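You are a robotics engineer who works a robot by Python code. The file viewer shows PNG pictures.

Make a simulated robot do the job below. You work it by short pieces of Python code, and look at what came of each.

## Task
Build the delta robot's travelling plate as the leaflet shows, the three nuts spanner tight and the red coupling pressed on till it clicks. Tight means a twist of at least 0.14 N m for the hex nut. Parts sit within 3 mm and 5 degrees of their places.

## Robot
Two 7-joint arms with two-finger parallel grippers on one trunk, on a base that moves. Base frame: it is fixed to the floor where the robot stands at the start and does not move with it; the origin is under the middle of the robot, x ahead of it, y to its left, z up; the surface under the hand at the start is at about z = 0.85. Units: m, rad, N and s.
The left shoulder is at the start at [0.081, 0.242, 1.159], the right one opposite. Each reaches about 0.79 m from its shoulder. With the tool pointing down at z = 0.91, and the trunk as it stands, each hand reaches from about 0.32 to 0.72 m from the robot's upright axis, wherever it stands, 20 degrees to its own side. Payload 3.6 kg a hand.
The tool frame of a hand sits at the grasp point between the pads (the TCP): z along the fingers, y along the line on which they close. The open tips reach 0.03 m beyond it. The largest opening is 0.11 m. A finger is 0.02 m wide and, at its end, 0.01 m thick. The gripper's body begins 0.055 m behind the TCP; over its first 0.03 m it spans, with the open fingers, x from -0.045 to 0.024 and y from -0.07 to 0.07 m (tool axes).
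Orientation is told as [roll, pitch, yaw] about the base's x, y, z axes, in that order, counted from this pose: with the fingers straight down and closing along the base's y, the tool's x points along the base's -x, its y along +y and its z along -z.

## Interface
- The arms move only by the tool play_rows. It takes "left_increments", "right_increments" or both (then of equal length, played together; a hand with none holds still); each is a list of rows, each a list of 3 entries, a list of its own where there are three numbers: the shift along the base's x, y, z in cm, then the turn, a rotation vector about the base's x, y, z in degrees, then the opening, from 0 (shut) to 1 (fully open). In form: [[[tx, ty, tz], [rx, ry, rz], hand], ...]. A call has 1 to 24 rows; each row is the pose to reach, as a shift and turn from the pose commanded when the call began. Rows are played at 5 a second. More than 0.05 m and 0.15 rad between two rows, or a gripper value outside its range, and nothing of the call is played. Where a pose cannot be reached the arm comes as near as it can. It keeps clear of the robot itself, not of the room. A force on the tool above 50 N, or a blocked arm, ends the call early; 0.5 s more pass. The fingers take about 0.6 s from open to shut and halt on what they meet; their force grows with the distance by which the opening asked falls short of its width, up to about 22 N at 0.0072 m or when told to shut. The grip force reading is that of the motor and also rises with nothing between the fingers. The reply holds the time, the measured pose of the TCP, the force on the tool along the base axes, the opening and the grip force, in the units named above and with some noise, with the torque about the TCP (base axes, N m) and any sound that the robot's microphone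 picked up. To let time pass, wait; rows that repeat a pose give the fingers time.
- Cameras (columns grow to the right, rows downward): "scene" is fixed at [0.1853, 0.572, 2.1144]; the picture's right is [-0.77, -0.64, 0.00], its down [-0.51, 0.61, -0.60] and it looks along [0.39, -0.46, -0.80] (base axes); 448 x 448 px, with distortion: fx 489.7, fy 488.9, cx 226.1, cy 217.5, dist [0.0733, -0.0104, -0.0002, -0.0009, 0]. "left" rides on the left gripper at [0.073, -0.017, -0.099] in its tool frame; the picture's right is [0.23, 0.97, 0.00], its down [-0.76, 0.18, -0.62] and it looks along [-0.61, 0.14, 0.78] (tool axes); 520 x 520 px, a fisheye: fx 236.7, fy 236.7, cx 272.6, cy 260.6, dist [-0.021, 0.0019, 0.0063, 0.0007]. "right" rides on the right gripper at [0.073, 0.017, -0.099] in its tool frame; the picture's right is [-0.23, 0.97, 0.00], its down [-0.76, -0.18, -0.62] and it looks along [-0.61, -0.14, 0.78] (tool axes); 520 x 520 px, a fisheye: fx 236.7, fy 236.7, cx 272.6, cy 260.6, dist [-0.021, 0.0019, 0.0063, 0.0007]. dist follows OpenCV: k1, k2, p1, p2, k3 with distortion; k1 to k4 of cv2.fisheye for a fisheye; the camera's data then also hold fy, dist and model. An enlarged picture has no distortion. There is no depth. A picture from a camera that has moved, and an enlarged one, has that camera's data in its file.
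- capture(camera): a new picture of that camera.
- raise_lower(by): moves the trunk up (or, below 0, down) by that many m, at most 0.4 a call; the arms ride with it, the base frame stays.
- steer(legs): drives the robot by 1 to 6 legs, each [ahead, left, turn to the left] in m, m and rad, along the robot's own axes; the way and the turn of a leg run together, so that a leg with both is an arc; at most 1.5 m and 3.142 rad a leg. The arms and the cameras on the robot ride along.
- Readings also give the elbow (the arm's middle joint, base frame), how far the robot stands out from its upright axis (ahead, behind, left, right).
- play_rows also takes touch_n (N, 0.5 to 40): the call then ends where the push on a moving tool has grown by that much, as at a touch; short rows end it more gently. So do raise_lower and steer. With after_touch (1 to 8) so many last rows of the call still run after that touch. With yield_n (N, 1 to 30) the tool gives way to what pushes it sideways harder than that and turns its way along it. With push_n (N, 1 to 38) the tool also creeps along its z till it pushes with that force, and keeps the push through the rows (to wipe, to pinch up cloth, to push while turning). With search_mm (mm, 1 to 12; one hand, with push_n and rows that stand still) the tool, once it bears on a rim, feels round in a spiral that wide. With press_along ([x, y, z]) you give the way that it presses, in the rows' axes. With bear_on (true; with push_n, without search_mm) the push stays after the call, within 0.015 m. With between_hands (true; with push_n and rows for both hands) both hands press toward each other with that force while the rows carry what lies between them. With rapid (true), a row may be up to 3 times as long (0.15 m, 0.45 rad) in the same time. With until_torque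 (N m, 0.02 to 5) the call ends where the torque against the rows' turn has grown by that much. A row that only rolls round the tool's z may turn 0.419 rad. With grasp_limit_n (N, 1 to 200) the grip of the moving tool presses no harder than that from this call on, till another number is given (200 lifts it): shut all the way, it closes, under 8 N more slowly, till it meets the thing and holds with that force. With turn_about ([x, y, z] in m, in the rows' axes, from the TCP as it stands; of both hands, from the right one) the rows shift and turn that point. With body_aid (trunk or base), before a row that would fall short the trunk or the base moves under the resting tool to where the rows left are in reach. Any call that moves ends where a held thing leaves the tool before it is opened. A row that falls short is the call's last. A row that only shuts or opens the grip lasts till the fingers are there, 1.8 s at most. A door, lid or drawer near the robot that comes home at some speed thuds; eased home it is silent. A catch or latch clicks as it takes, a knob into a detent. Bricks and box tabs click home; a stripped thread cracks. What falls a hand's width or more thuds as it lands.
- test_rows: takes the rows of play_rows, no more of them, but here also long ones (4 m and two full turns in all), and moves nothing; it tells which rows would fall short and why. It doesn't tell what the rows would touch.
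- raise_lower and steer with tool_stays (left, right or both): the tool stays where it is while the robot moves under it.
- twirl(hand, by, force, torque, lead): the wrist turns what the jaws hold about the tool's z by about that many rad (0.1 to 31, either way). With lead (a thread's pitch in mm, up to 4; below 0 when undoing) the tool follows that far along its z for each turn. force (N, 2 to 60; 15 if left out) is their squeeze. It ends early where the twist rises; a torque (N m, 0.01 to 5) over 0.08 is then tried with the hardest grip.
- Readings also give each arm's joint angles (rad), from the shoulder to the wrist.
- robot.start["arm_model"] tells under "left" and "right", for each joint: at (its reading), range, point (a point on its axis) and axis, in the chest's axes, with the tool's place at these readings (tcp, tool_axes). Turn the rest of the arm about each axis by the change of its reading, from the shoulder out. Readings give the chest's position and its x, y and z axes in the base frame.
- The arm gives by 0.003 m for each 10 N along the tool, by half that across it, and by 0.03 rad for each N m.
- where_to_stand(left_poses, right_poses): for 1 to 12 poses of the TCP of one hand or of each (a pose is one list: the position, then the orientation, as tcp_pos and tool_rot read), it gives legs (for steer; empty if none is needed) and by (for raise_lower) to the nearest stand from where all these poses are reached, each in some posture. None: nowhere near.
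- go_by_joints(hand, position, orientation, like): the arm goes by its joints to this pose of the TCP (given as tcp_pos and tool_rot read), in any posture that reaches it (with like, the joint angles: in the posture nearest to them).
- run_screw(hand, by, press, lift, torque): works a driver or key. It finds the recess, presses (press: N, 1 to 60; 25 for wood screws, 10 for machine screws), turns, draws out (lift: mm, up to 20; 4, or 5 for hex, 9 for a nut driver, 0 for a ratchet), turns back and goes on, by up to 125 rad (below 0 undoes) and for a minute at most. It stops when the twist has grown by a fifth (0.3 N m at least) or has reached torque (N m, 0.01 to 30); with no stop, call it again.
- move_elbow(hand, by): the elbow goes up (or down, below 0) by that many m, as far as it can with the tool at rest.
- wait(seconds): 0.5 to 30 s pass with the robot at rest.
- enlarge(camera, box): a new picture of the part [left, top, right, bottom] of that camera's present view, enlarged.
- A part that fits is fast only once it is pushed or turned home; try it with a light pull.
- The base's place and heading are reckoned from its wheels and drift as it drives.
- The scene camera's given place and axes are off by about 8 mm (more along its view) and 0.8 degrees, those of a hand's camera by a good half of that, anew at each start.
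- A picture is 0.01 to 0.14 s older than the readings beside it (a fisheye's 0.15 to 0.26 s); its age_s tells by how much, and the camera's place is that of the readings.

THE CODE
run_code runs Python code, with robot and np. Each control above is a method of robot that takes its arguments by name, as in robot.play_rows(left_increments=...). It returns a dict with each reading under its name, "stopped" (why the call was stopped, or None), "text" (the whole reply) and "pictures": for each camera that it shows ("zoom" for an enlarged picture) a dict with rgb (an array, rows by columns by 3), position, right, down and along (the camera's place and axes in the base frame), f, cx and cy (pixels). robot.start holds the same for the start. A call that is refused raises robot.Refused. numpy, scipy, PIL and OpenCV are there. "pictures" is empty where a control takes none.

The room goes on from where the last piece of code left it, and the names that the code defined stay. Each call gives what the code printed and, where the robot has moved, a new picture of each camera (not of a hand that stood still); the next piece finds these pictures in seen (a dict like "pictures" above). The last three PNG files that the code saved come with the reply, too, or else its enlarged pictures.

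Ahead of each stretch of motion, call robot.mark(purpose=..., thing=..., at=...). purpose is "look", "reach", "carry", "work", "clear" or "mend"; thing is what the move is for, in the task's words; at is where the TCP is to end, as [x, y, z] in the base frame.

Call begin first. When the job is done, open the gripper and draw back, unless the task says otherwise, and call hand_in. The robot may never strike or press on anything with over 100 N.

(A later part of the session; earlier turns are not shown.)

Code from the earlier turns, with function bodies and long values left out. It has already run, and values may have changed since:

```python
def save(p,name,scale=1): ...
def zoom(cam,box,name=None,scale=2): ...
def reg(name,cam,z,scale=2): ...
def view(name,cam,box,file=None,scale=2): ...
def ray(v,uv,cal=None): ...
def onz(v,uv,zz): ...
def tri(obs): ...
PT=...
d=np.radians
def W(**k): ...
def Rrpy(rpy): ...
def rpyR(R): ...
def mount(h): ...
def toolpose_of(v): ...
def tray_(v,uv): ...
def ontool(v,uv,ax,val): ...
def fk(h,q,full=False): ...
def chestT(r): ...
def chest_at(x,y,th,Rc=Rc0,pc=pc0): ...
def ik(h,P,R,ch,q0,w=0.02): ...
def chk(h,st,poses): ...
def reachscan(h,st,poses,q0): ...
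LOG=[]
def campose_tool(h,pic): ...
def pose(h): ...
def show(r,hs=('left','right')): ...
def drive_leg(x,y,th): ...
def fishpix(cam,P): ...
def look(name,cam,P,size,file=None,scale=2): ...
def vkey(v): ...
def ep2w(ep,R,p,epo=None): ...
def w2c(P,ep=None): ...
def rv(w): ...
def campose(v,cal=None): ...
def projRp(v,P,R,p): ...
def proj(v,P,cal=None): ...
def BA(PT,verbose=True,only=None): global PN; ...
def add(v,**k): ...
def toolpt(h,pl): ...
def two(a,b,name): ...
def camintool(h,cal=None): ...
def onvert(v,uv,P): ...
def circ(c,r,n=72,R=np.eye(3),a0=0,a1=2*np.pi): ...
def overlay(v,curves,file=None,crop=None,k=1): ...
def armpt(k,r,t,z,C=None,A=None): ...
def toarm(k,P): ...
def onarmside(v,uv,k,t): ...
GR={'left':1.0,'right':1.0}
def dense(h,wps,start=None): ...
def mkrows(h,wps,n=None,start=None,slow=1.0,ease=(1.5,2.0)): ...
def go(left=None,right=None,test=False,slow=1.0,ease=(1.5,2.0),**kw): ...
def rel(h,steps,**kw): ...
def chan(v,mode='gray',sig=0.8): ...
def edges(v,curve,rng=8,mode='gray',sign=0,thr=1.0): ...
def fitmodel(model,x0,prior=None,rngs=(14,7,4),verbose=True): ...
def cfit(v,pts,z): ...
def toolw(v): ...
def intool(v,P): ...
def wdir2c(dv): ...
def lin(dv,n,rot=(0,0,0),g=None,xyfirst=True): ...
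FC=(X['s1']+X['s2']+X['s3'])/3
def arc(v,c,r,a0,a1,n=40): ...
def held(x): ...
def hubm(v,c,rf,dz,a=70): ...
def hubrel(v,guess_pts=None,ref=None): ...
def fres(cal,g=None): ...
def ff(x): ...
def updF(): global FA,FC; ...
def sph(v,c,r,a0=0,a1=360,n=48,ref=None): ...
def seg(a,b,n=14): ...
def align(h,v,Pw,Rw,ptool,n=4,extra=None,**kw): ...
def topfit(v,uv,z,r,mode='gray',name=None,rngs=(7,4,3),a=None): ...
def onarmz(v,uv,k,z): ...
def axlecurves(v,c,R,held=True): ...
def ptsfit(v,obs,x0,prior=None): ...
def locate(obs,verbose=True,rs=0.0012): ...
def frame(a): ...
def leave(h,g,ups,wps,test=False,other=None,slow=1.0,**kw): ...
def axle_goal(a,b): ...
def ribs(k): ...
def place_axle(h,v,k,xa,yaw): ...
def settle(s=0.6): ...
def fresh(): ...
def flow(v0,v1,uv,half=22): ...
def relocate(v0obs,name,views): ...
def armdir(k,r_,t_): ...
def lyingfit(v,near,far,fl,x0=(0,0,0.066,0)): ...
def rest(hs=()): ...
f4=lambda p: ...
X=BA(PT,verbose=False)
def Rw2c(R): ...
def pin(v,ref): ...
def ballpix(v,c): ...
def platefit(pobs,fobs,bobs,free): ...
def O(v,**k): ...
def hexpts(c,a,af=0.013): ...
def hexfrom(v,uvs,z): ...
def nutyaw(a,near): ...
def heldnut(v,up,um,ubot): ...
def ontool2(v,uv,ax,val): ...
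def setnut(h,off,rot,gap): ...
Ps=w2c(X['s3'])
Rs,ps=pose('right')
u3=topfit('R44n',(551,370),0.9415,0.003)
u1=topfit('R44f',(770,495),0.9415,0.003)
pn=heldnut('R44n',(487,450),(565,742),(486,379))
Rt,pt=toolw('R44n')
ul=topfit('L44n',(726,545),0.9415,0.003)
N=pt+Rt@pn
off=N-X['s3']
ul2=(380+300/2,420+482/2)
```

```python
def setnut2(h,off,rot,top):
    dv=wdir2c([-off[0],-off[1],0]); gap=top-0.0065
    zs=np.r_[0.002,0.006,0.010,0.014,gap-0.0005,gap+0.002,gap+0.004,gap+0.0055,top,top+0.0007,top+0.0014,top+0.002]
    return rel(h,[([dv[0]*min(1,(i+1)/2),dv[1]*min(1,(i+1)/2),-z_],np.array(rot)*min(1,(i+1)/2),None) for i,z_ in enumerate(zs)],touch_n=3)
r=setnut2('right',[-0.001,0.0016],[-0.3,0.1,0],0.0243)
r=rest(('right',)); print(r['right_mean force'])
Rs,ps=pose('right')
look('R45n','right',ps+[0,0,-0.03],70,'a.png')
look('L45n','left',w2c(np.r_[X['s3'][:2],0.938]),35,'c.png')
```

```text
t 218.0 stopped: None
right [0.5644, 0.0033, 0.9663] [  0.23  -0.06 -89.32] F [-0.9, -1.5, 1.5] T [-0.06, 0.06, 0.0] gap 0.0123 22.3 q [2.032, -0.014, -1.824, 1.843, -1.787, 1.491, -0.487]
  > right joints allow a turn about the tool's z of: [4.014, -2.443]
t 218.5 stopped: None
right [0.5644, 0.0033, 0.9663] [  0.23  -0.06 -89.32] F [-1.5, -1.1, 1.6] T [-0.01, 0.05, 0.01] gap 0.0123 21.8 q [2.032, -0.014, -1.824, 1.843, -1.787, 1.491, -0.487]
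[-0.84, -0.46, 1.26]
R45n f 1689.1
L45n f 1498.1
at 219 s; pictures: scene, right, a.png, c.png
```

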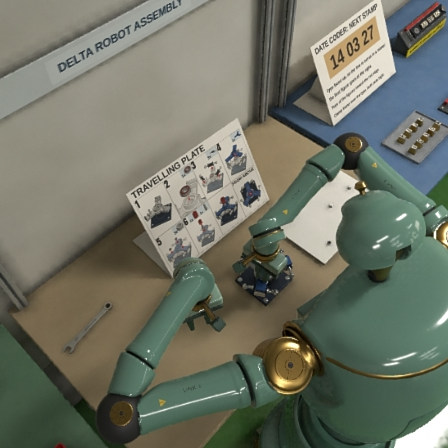

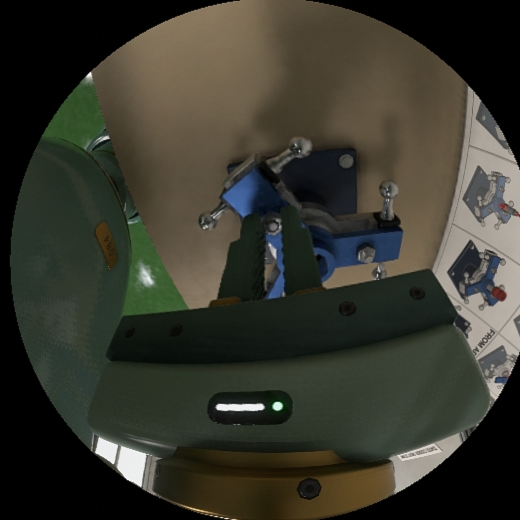

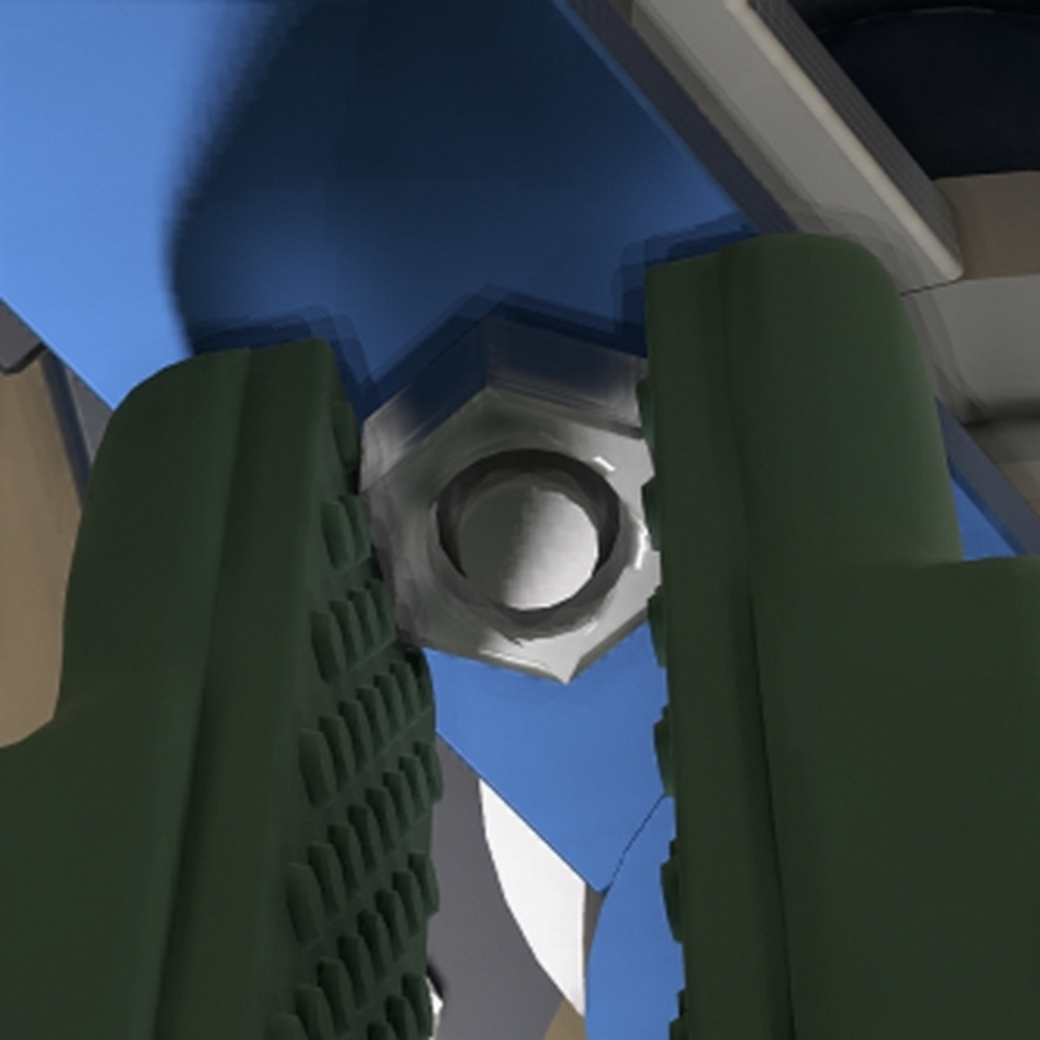

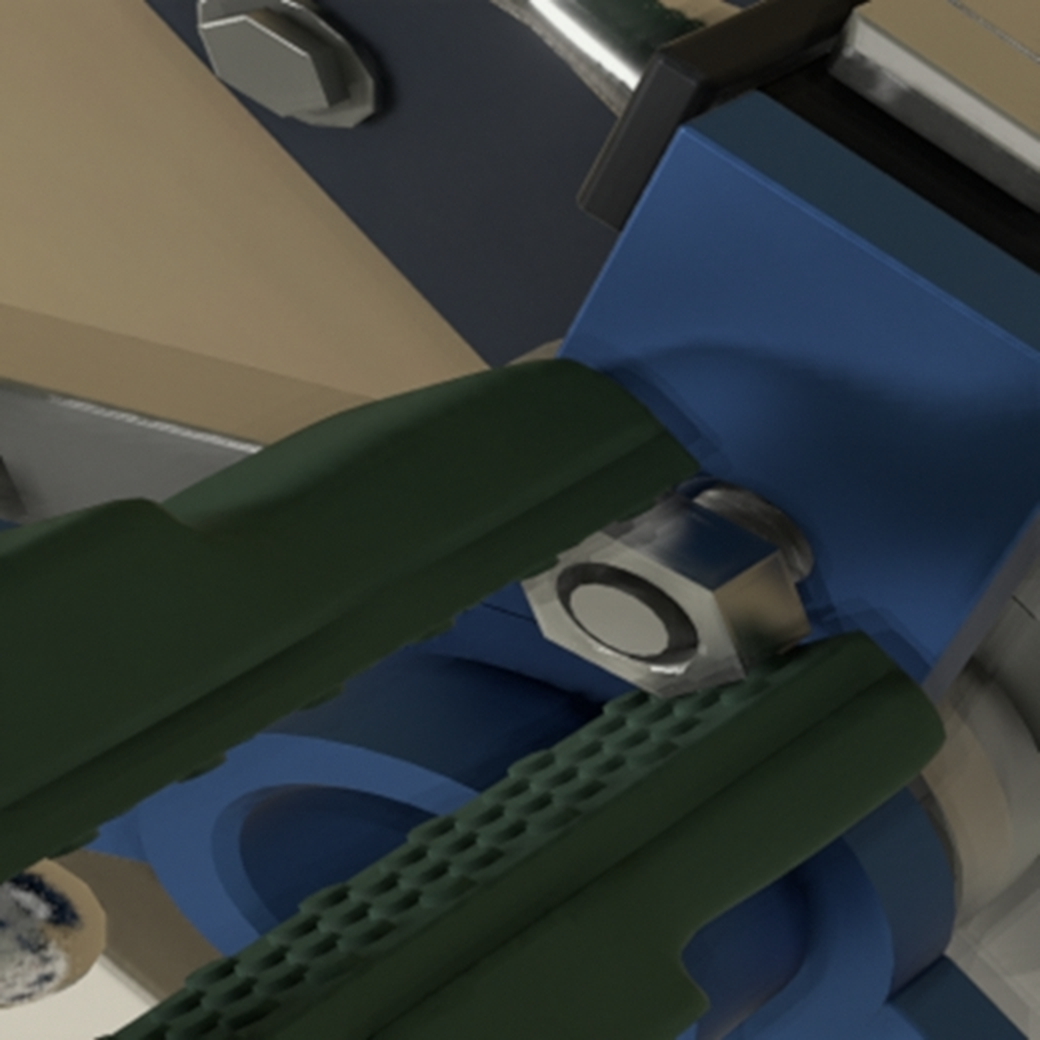

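```python
robot.mark(purpose='work',thing='hex nut 2',at=[0.5644,0.0033,0.961])
r=robot.twirl(hand='right',by=31,lead=1.25,torque=0.2); show(r,('right',))
look('R46n','right',w2c(np.r_[X['s3'][:2],0.933]),90,'a.png')
```

```text
t 283.2 stopped: None
right [0.5649, 0.005, 0.9616] [-0.69  0.57 59.3 ] F [-0.7, -0.3, -0.6] T [-0.04, 0.03, -0.03] gap 0.022 0.2 q [1.681, 0.01, -1.538, 1.836, -2.29, 2.002, 3.007]
  > fingers rolled: 22.515
  > strokes: 8
R46n f 1297.7
at 283 s; pictures: scene, right, a.png
```

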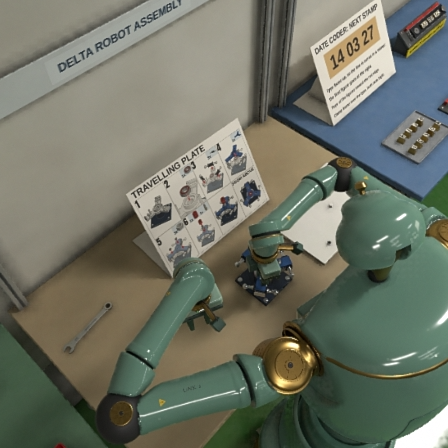

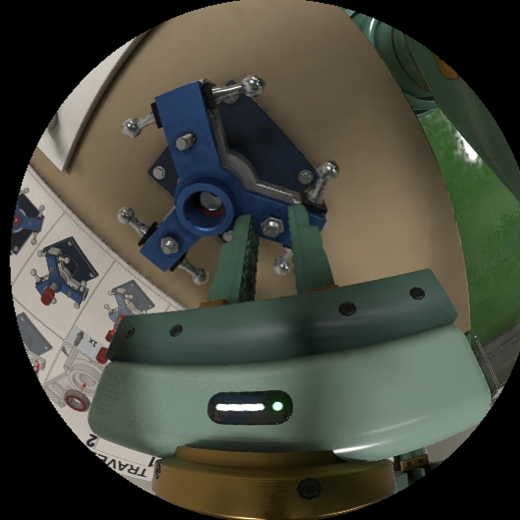

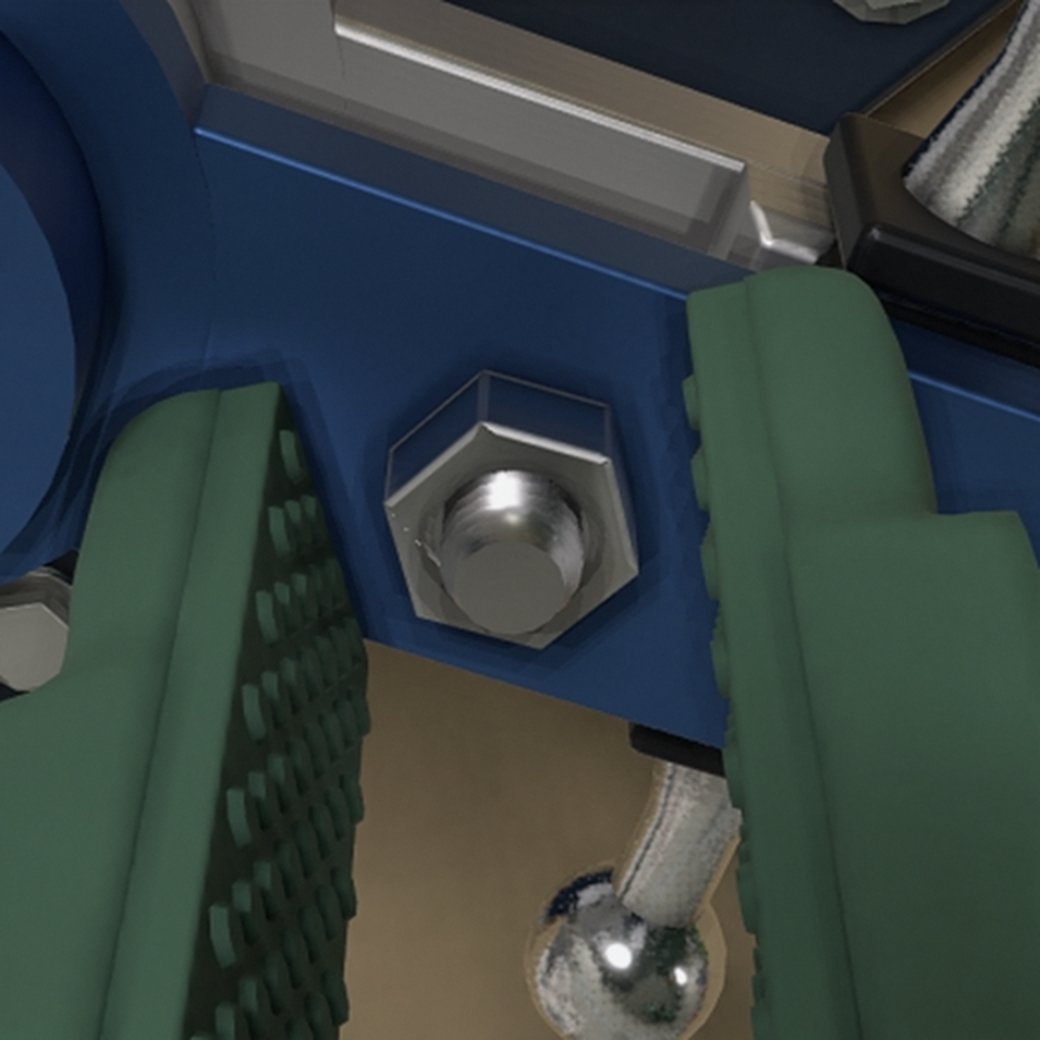

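```python
r=robot.twirl(hand='right',by=8,lead=1.25,torque=0.2); show(r,('right',))
look('R47n','right',w2c(np.r_[X['s3'][:2],0.933]),90,'a.png')
```

```text
t 318.7 stopped: None
right [0.5658, 0.0051, 0.9635] [  0.29   0.74 140.72] F [0.0, -0.1, -0.2] T [0.0, -0.01, 0.02] gap 0.0212 0.1 q [1.878, 0.002, -1.71, 1.833, -1.995, 1.696, 1.726]
  > fingers rolled: 7.994
  > strokes: 4
R47n f 1295.9
at 319 s; pictures: scene, right, a.png
```

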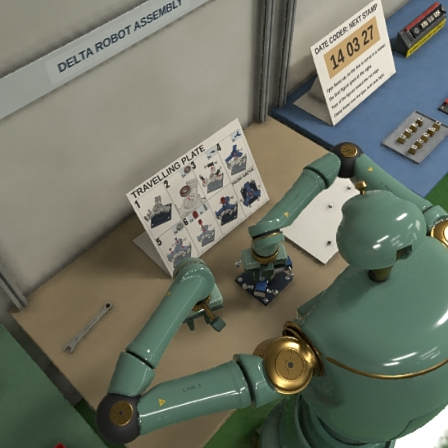

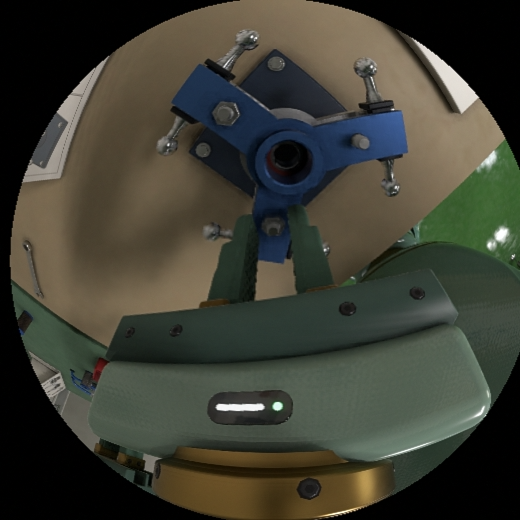

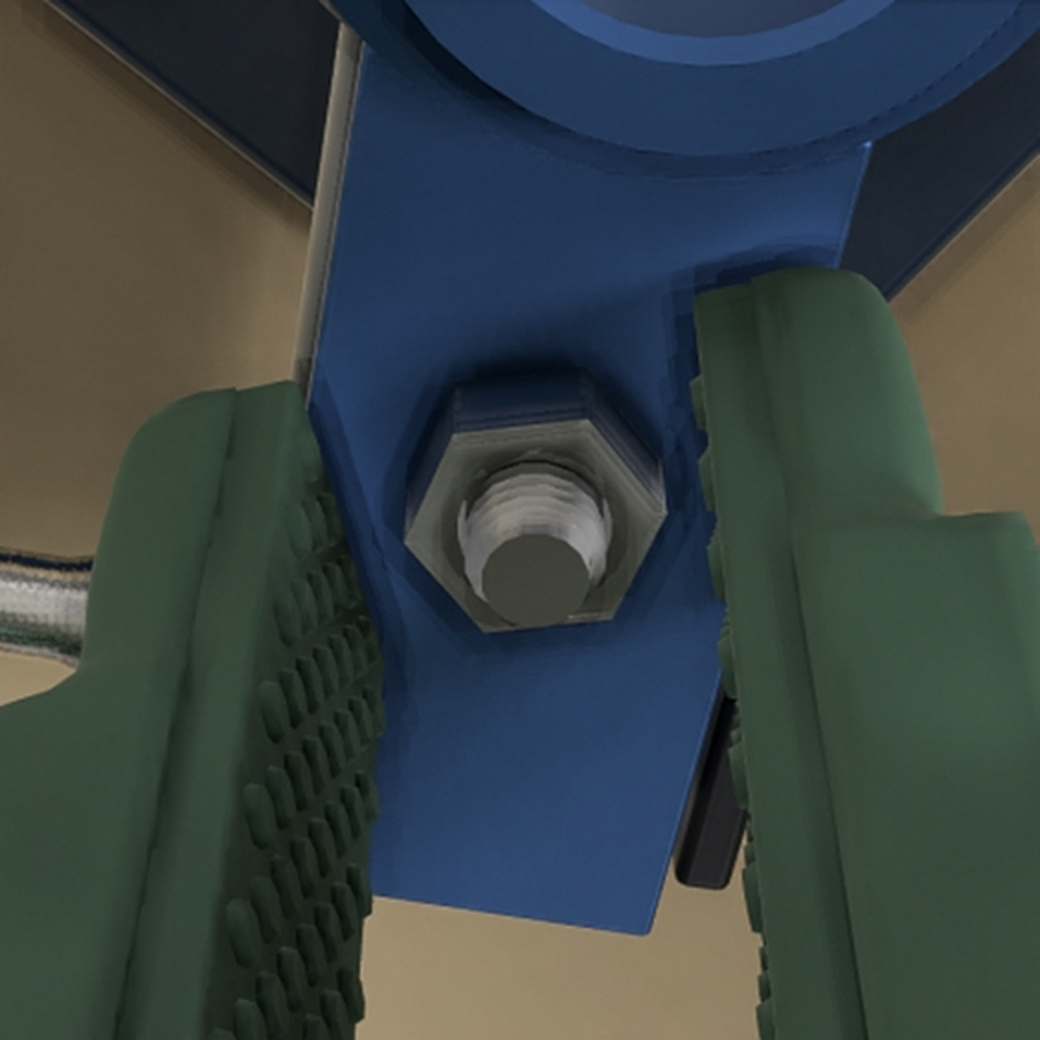

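```python
print(LOG[-1]['text'][-300:])
for v,u0,cs in (('R46n',(513,586),[(484,422),(609,459),(638,571),(540,649),(417,616),(386,502)]),('R47n',(535,580),[(453,433),(587,419),(667,511),(612,619),(483,632),(404,541)])):
    ut=topfit(v,u0,0.9415,0.003); locate([(v,X['s3'],ut)])
    for z_ in (0.935,0.9355,0.936,0.9365,0.937):
        c,a,af=hexfrom(v,cs,z_); print(z_,np.round(c-X['s3'],4),round(a,1),round(af,5))
look('L47n','left',w2c(np.r_[X['s3'][:2],0.935]),35,'c.png')
```

```text
trunk travel left (down, up): [-0.275, 0.488]
robot x, y, heading: [0.2072, 0.0266, -0.254]
stands out: [0.453, 0.313, 0.605, 0.296]
chest position: [0.2669, 0.0135, 1.1635]
chest axes: [[0.953, -0.2508, -0.1699], [0.2545, 0.9671, -0.0002], [0.1643, -0.043, 0.9855]]
fingers rolled: 7.994
strokes: 4
fit [ 0.5592 -0.0001  0.003 ] n [32] med res 0.26
PN [-0.4  0.5  0. ] [0. 0. 0.] res [0. 0.]
0.935 [ 0.0004  0.0004 -0.0064] 28.8 0.01315
0.9355 [ 0.0002  0.0002 -0.0059] 28.8 0.0131
0.936 [ 0.      0.     -0.0054] 28.8 0.01305
0.9365 [-0.0002 -0.0002 -0.0049] 28.8 0.013
0.937 [-0.0004 -0.0004 -0.0044] 28.8 0.01295
fit [ 0.5583 -0.0001  0.003 ] n [36] med res 0.21
PN [0.5 0.5 0. ] [ 0. -0. -0.] res [-0.  0.]
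0.935 [-0.0002  0.0003 -0.0064] 14.3 0.01316
0.9355 [-0.0001  0.     -0.0059] 14.3 0.01311
0.936 [ 0.0001 -0.0002 -0.0054] 14.3 0.01306
0.9365 [ 0.0003 -0.0004 -0.0049] 14.3 0.01301
0.937 [ 0.0005 -0.0006 -0.0044] 14.3 0.01296
L47n f 1507.7
at 319 s; pictures: c.png
```

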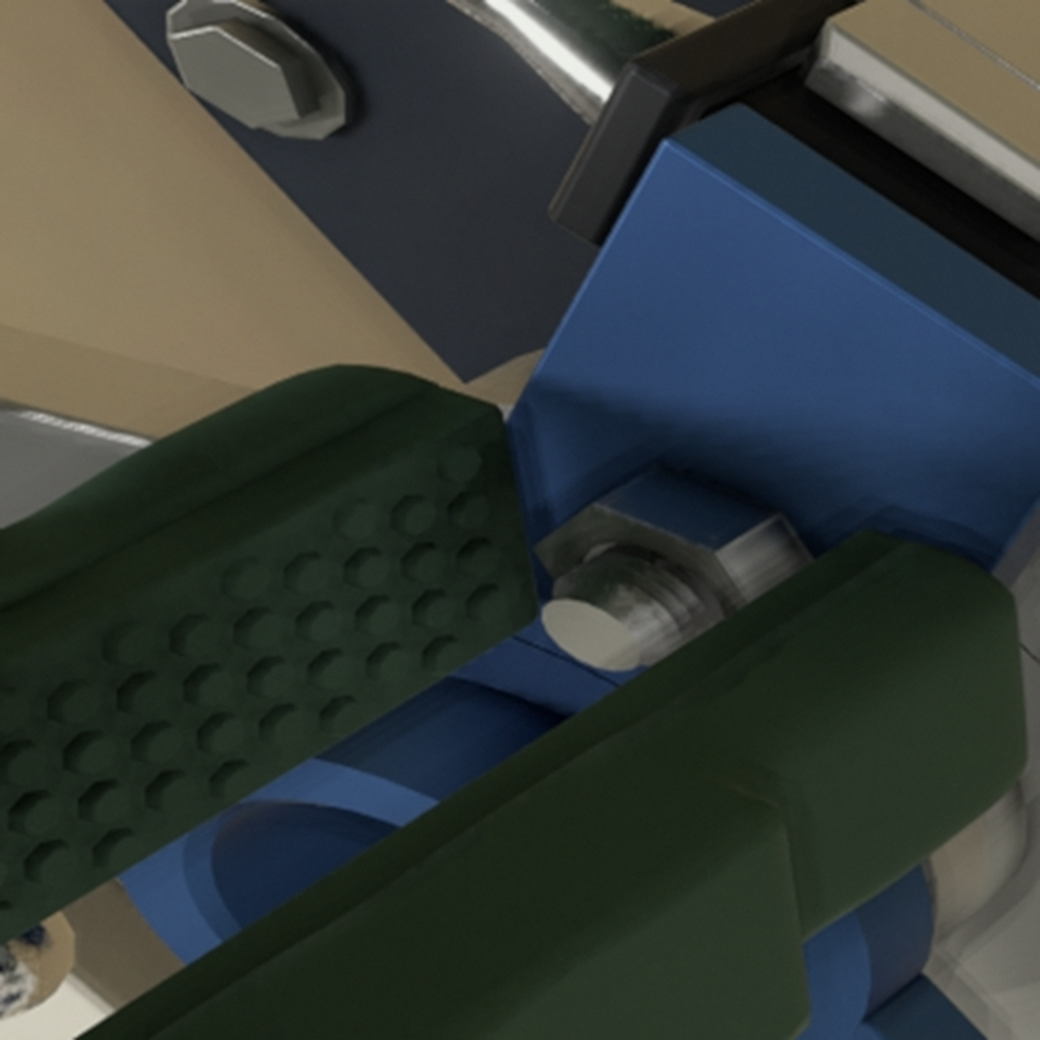

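```python
NUT={'s1':56.4,'s3':14.3}
Pn=w2c(X['n3']+[0.0010,-0.0012,0]); print(Pn)
robot.mark(purpose='reach',thing='hex nut 3',at=[float(Pn[0]),float(Pn[1]),0.892])
W=[([0.558,-0.03,1.003],[0,0,156],0.2),([0.53,-0.14,1.0],[0,0,200],0.21),([Pn[0]+0.004,Pn[1]+0.03,0.968],[0,0,233],0.22),([Pn[0],Pn[1],0.918],[0,0,239],0.22)]
leave('right',GR['right'],[0.008,0.024],W,test=True)
```

```text
[ 0.5069 -0.2585  0.8664]
17 every row is in reach
at 319 s; pictures: scene
```

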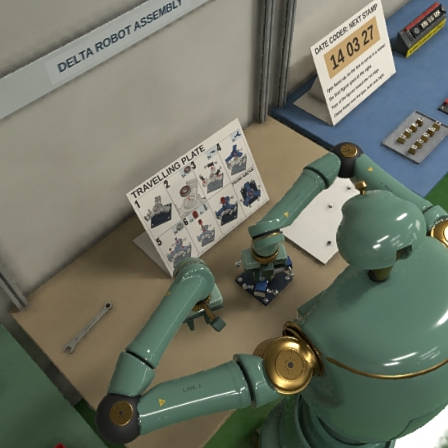

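```python
leave('right',GR['right'],[0.008,0.024],W)
rest(('right',))
look('R48n','right',Pn,90,'a.png')
look('L48n','left',w2c(np.r_[X['s3'][:2],0.933]),30,'b.png')
```

```text
t 322.5 stopped: None
right [0.5076, -0.2579, 0.917] [  -0.34    0.34 -121.12] F [0.1, 0.6, -0.5] T [0.01, 0.0, 0.01] gap 0.0239 0.0 q [2.012, 0.88, -2.086, 2.33, -2.068, 1.454, -0.284]
  > right joints allow a turn about the tool's z of: [3.84, -2.793]
t 323.0 stopped: None
right [0.5076, -0.2576, 0.9173] [  -0.34    0.34 -121.12] F [0.1, 0.3, 0.1] T [-0.01, 0.01, -0.02] gap 0.0239 0.1 q [2.012, 0.88, -2.084, 2.332, -2.07, 1.456, -0.281]
R48n f 1274.8
L48n f 1785.2
at 323 s; pictures: scene, right, a.png, b.png
```

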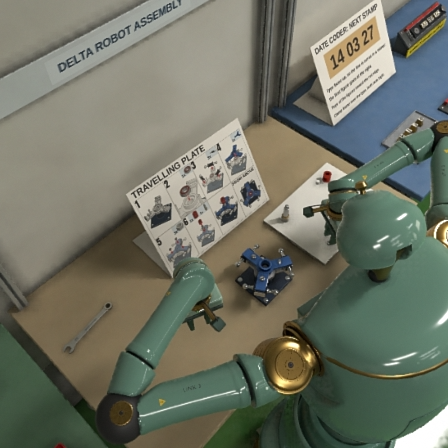

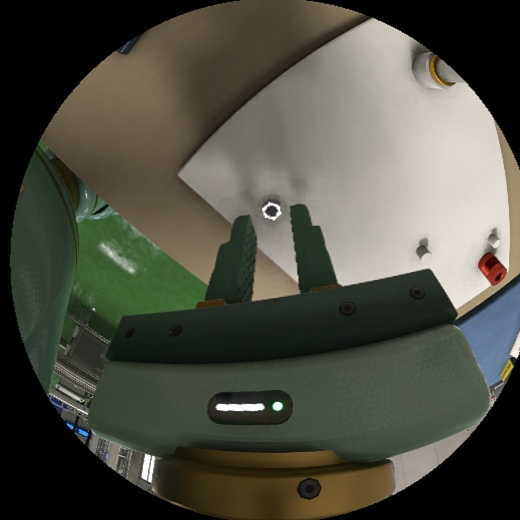

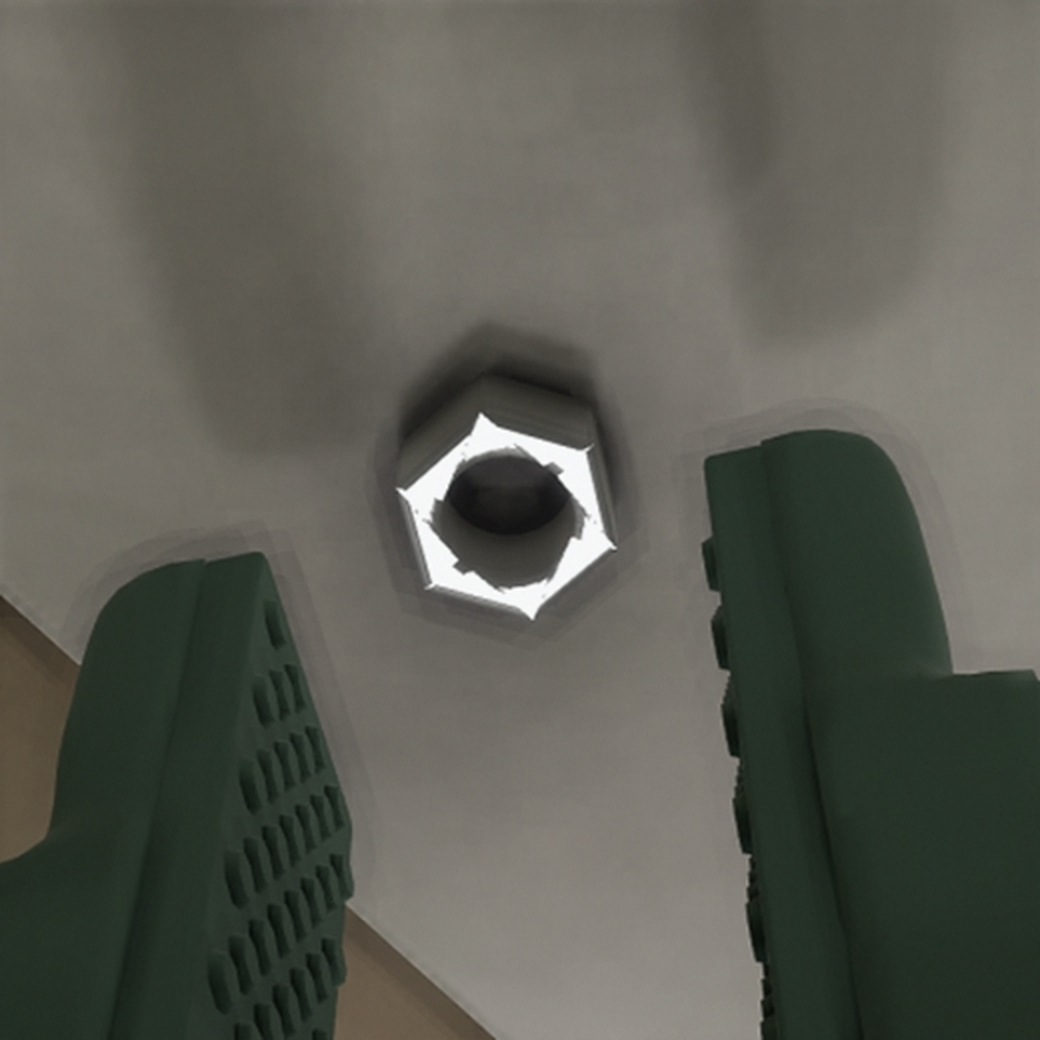

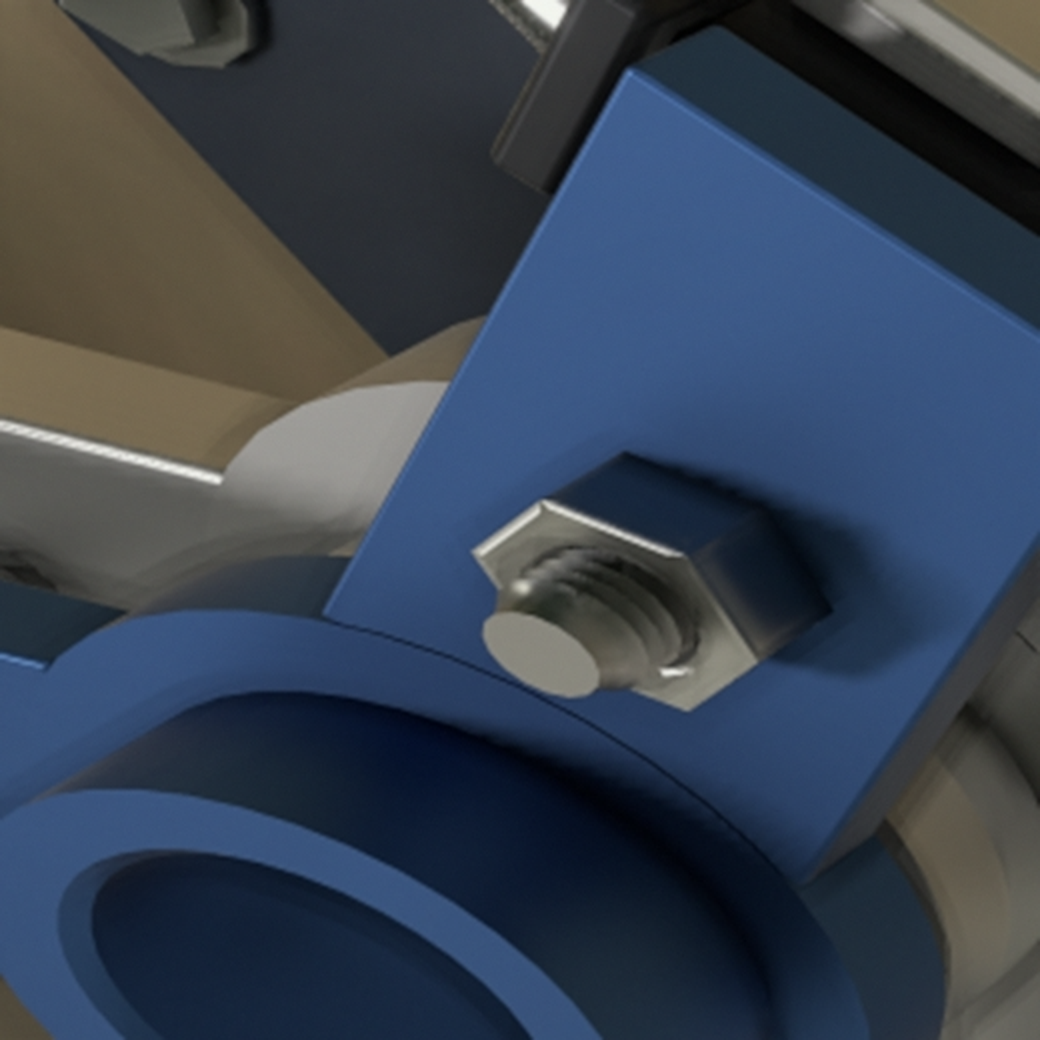

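```python
v='R48n'; cs=[(481,412),(591,447),(616,548),(533,619),(426,588),(397,489)]
c,a,af=hexfrom(v,cs,0.8665); print(c,a,af, X['n3'])
k=0.013/af; cam=ray(v,cs[0])[0]; zt=cam[2]+(0.8665-cam[2])*k; print('z by size',zt)
y=nutyaw(a,-121); print(y)
c2,_,_=hexfrom(v,cs,(0.8665+zt)/2)
dv,rot=align('right',v,c2,Rrpy(d([0,0,y])),[0,0,0.0258])
look('R48c','right',w2c([0.648,-0.47,0.875]),50,'c.png')
```

```text
[ 0.4983 -0.2616  0.8665] 28.535696859626395 0.012946662245679039 [ 0.498  -0.2616  0.8664]
z by size 0.8658705571173031
-121.4643031403736
shift [-0.0018 -0.0004 -0.0252] turn [-0.409  -0.0437  0.2271]
R48c f 798.0
at 323 s; pictures: c.png
```

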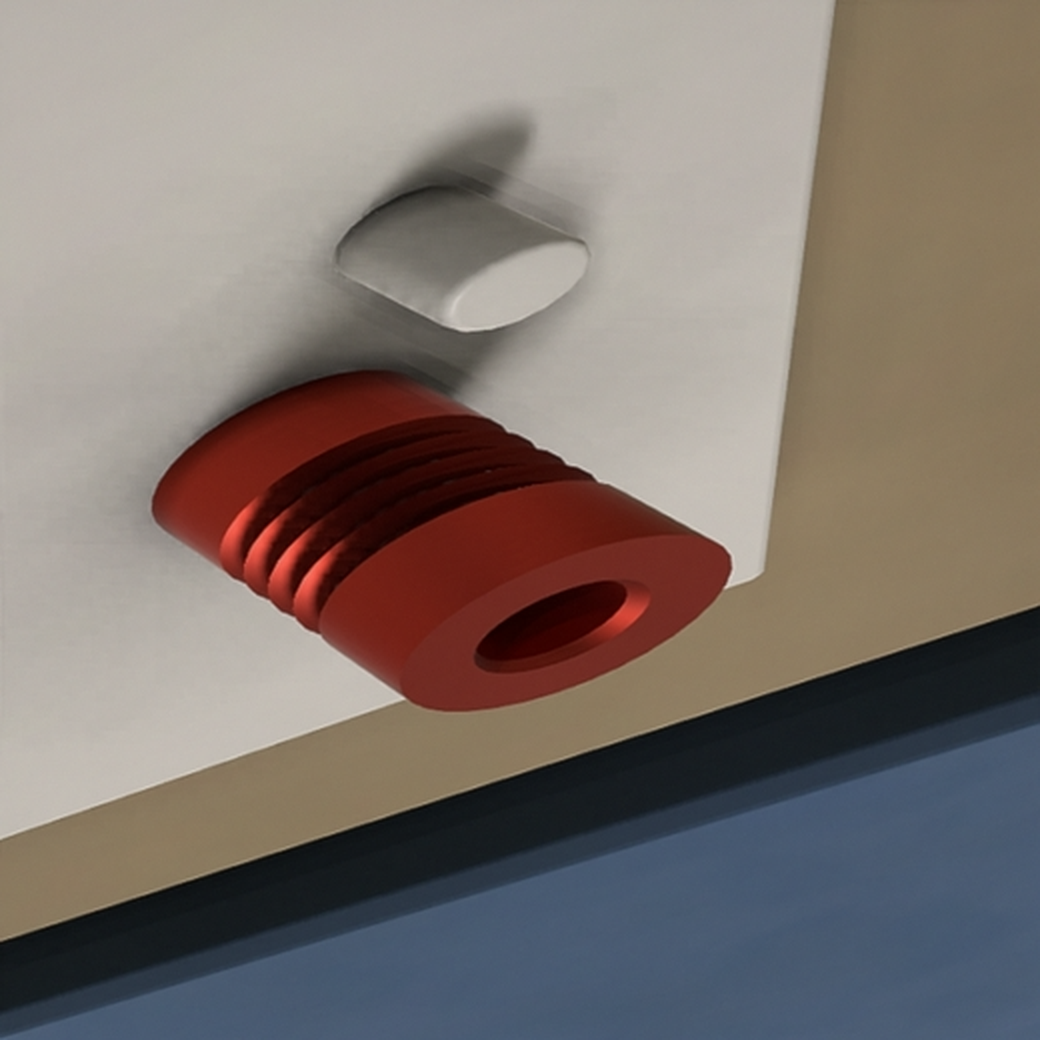

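```python
r=rel('right',lin(dv,4,rot)+[(dv,rot,None),(dv,rot,0.0)])
Rs,ps=pose('right')
look('R49n','right',ps+[0,0,-0.027],70,'a.png')
```

```text
t 324.7 stopped: None
right [0.5068, -0.2593, 0.8924] [   0.17    0.11 -120.55] F [0.0, 0.6, 1.5] T [0.03, -0.03, 0.0] gap 0.0122 22.6 q [1.951, 0.866, -2.115, 2.318, -2.142, 1.417, -0.251]
  > right joints allow a turn about the tool's z of: [3.84, -2.967]
R49n f 1695.2
at 325 s; pictures: scene, right, a.png
```

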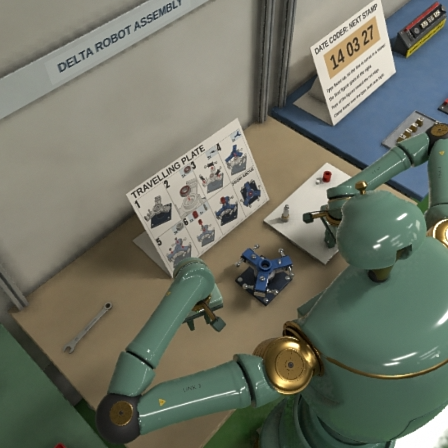

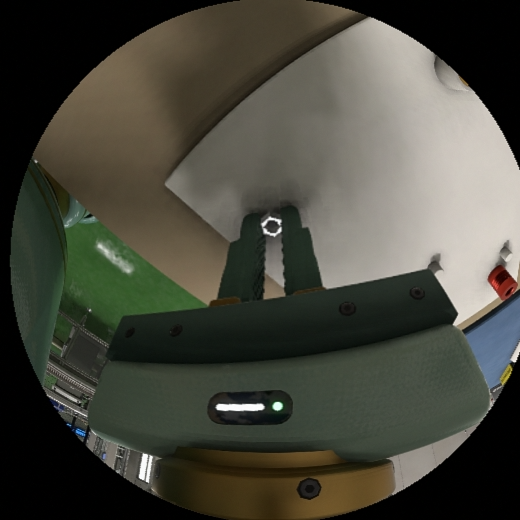

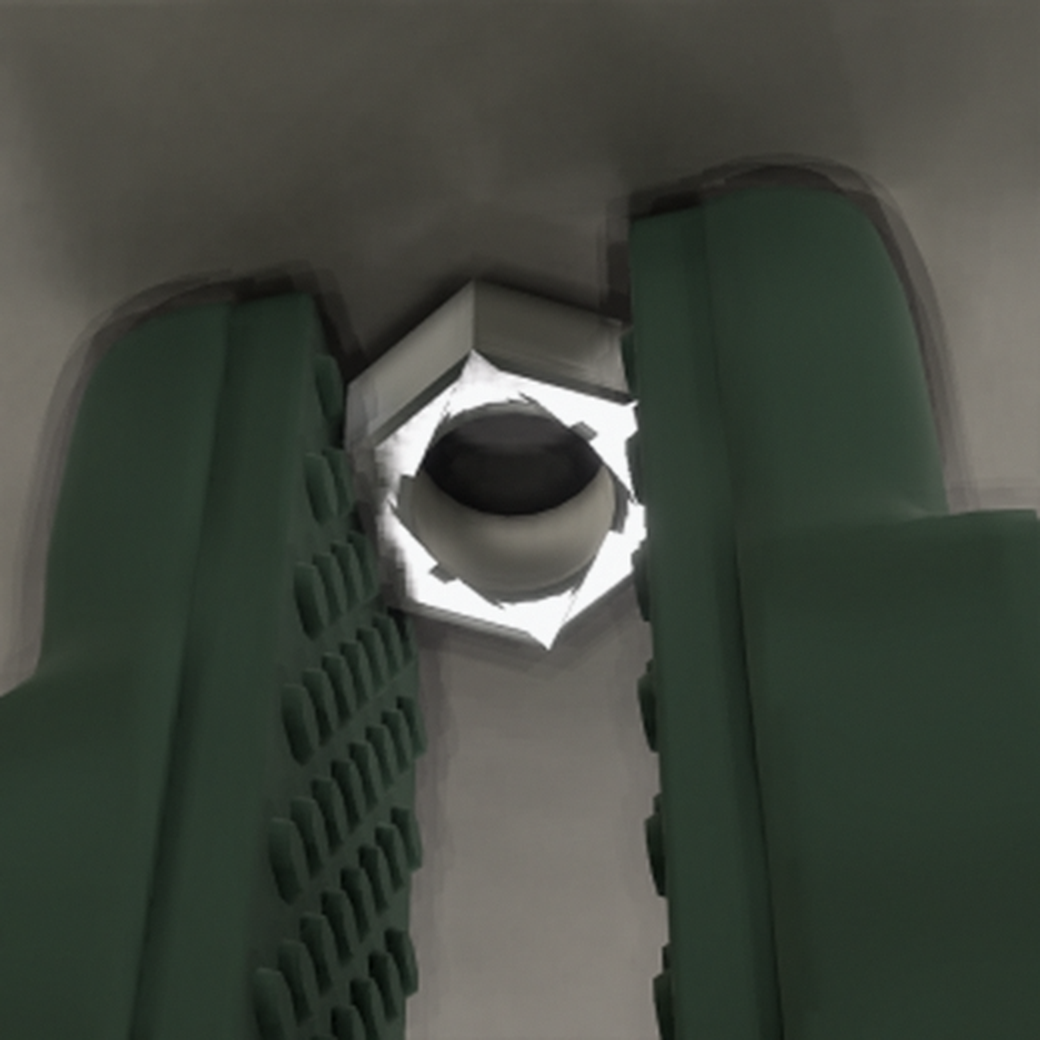

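```python
print(heldnut('R49n',(473,350),(550,650),(474,278)))
Ps=w2c(X['s2'])+[0.0003,-0.001,0]; print(Ps)
robot.mark(purpose='carry',thing='hex nut 3',at=[float(Ps[0]),float(Ps[1]),0.967])
leave('right',0.0,[0.006,0.022],[([0.511,-0.245,0.975],[0,0,-116],None),([0.53,-0.18,1.0],[0,0,-105],None),([Ps[0]-0.006,Ps[1]-0.025,1.002],[0,0,-92],None),([Ps[0],Ps[1],0.992],[0,0,-89.5],None)])
rest(('right',))
Rs,ps=pose('right')
look('R50n','right',ps+[0,0,-0.035],70,'a.png')
look('R50f','right',w2c(np.r_[FC[:2],0.94]),190,'b.png')
look('L50n','left',w2c(np.r_[X['s2'][:2],0.95]),50,'c.png')
```

```text
corners [ 0.0076 -0.0002  0.0258] [-0.0076 -0.0003  0.0258] across 0.015208136761217187 bottom [ 0.0077 -0.0002  0.0322]
[-0.     -0.0003  0.0258]
[ 0.561  -0.0699  0.9415]
t 327.1 stopped: None
right [0.5599, -0.0696, 0.9939] [  0.17   0.11 -89.73] F [0.8, -0.7, 0.0] T [0.05, 0.01, -0.01] gap 0.0122 21.9 q [2.105, 0.23, -1.813, 2.018, -1.763, 1.529, -0.571]
  > right joints allow a turn about the tool's z of: [4.189, -2.443]
t 327.6 stopped: None
right [0.5598, -0.0699, 0.9938] [  0.17   0.11 -89.73] F [-1.1, 0.3, -0.8] T [0.01, 0.03, 0.02] gap 0.0122 22.0 q [2.105, 0.232, -1.813, 2.018, -1.763, 1.529, -0.571]
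R50n f 1680.0
R50f f 404.7
L50n f 768.0
at 328 s; pictures: scene, right, a.png, b.png, c.png
```

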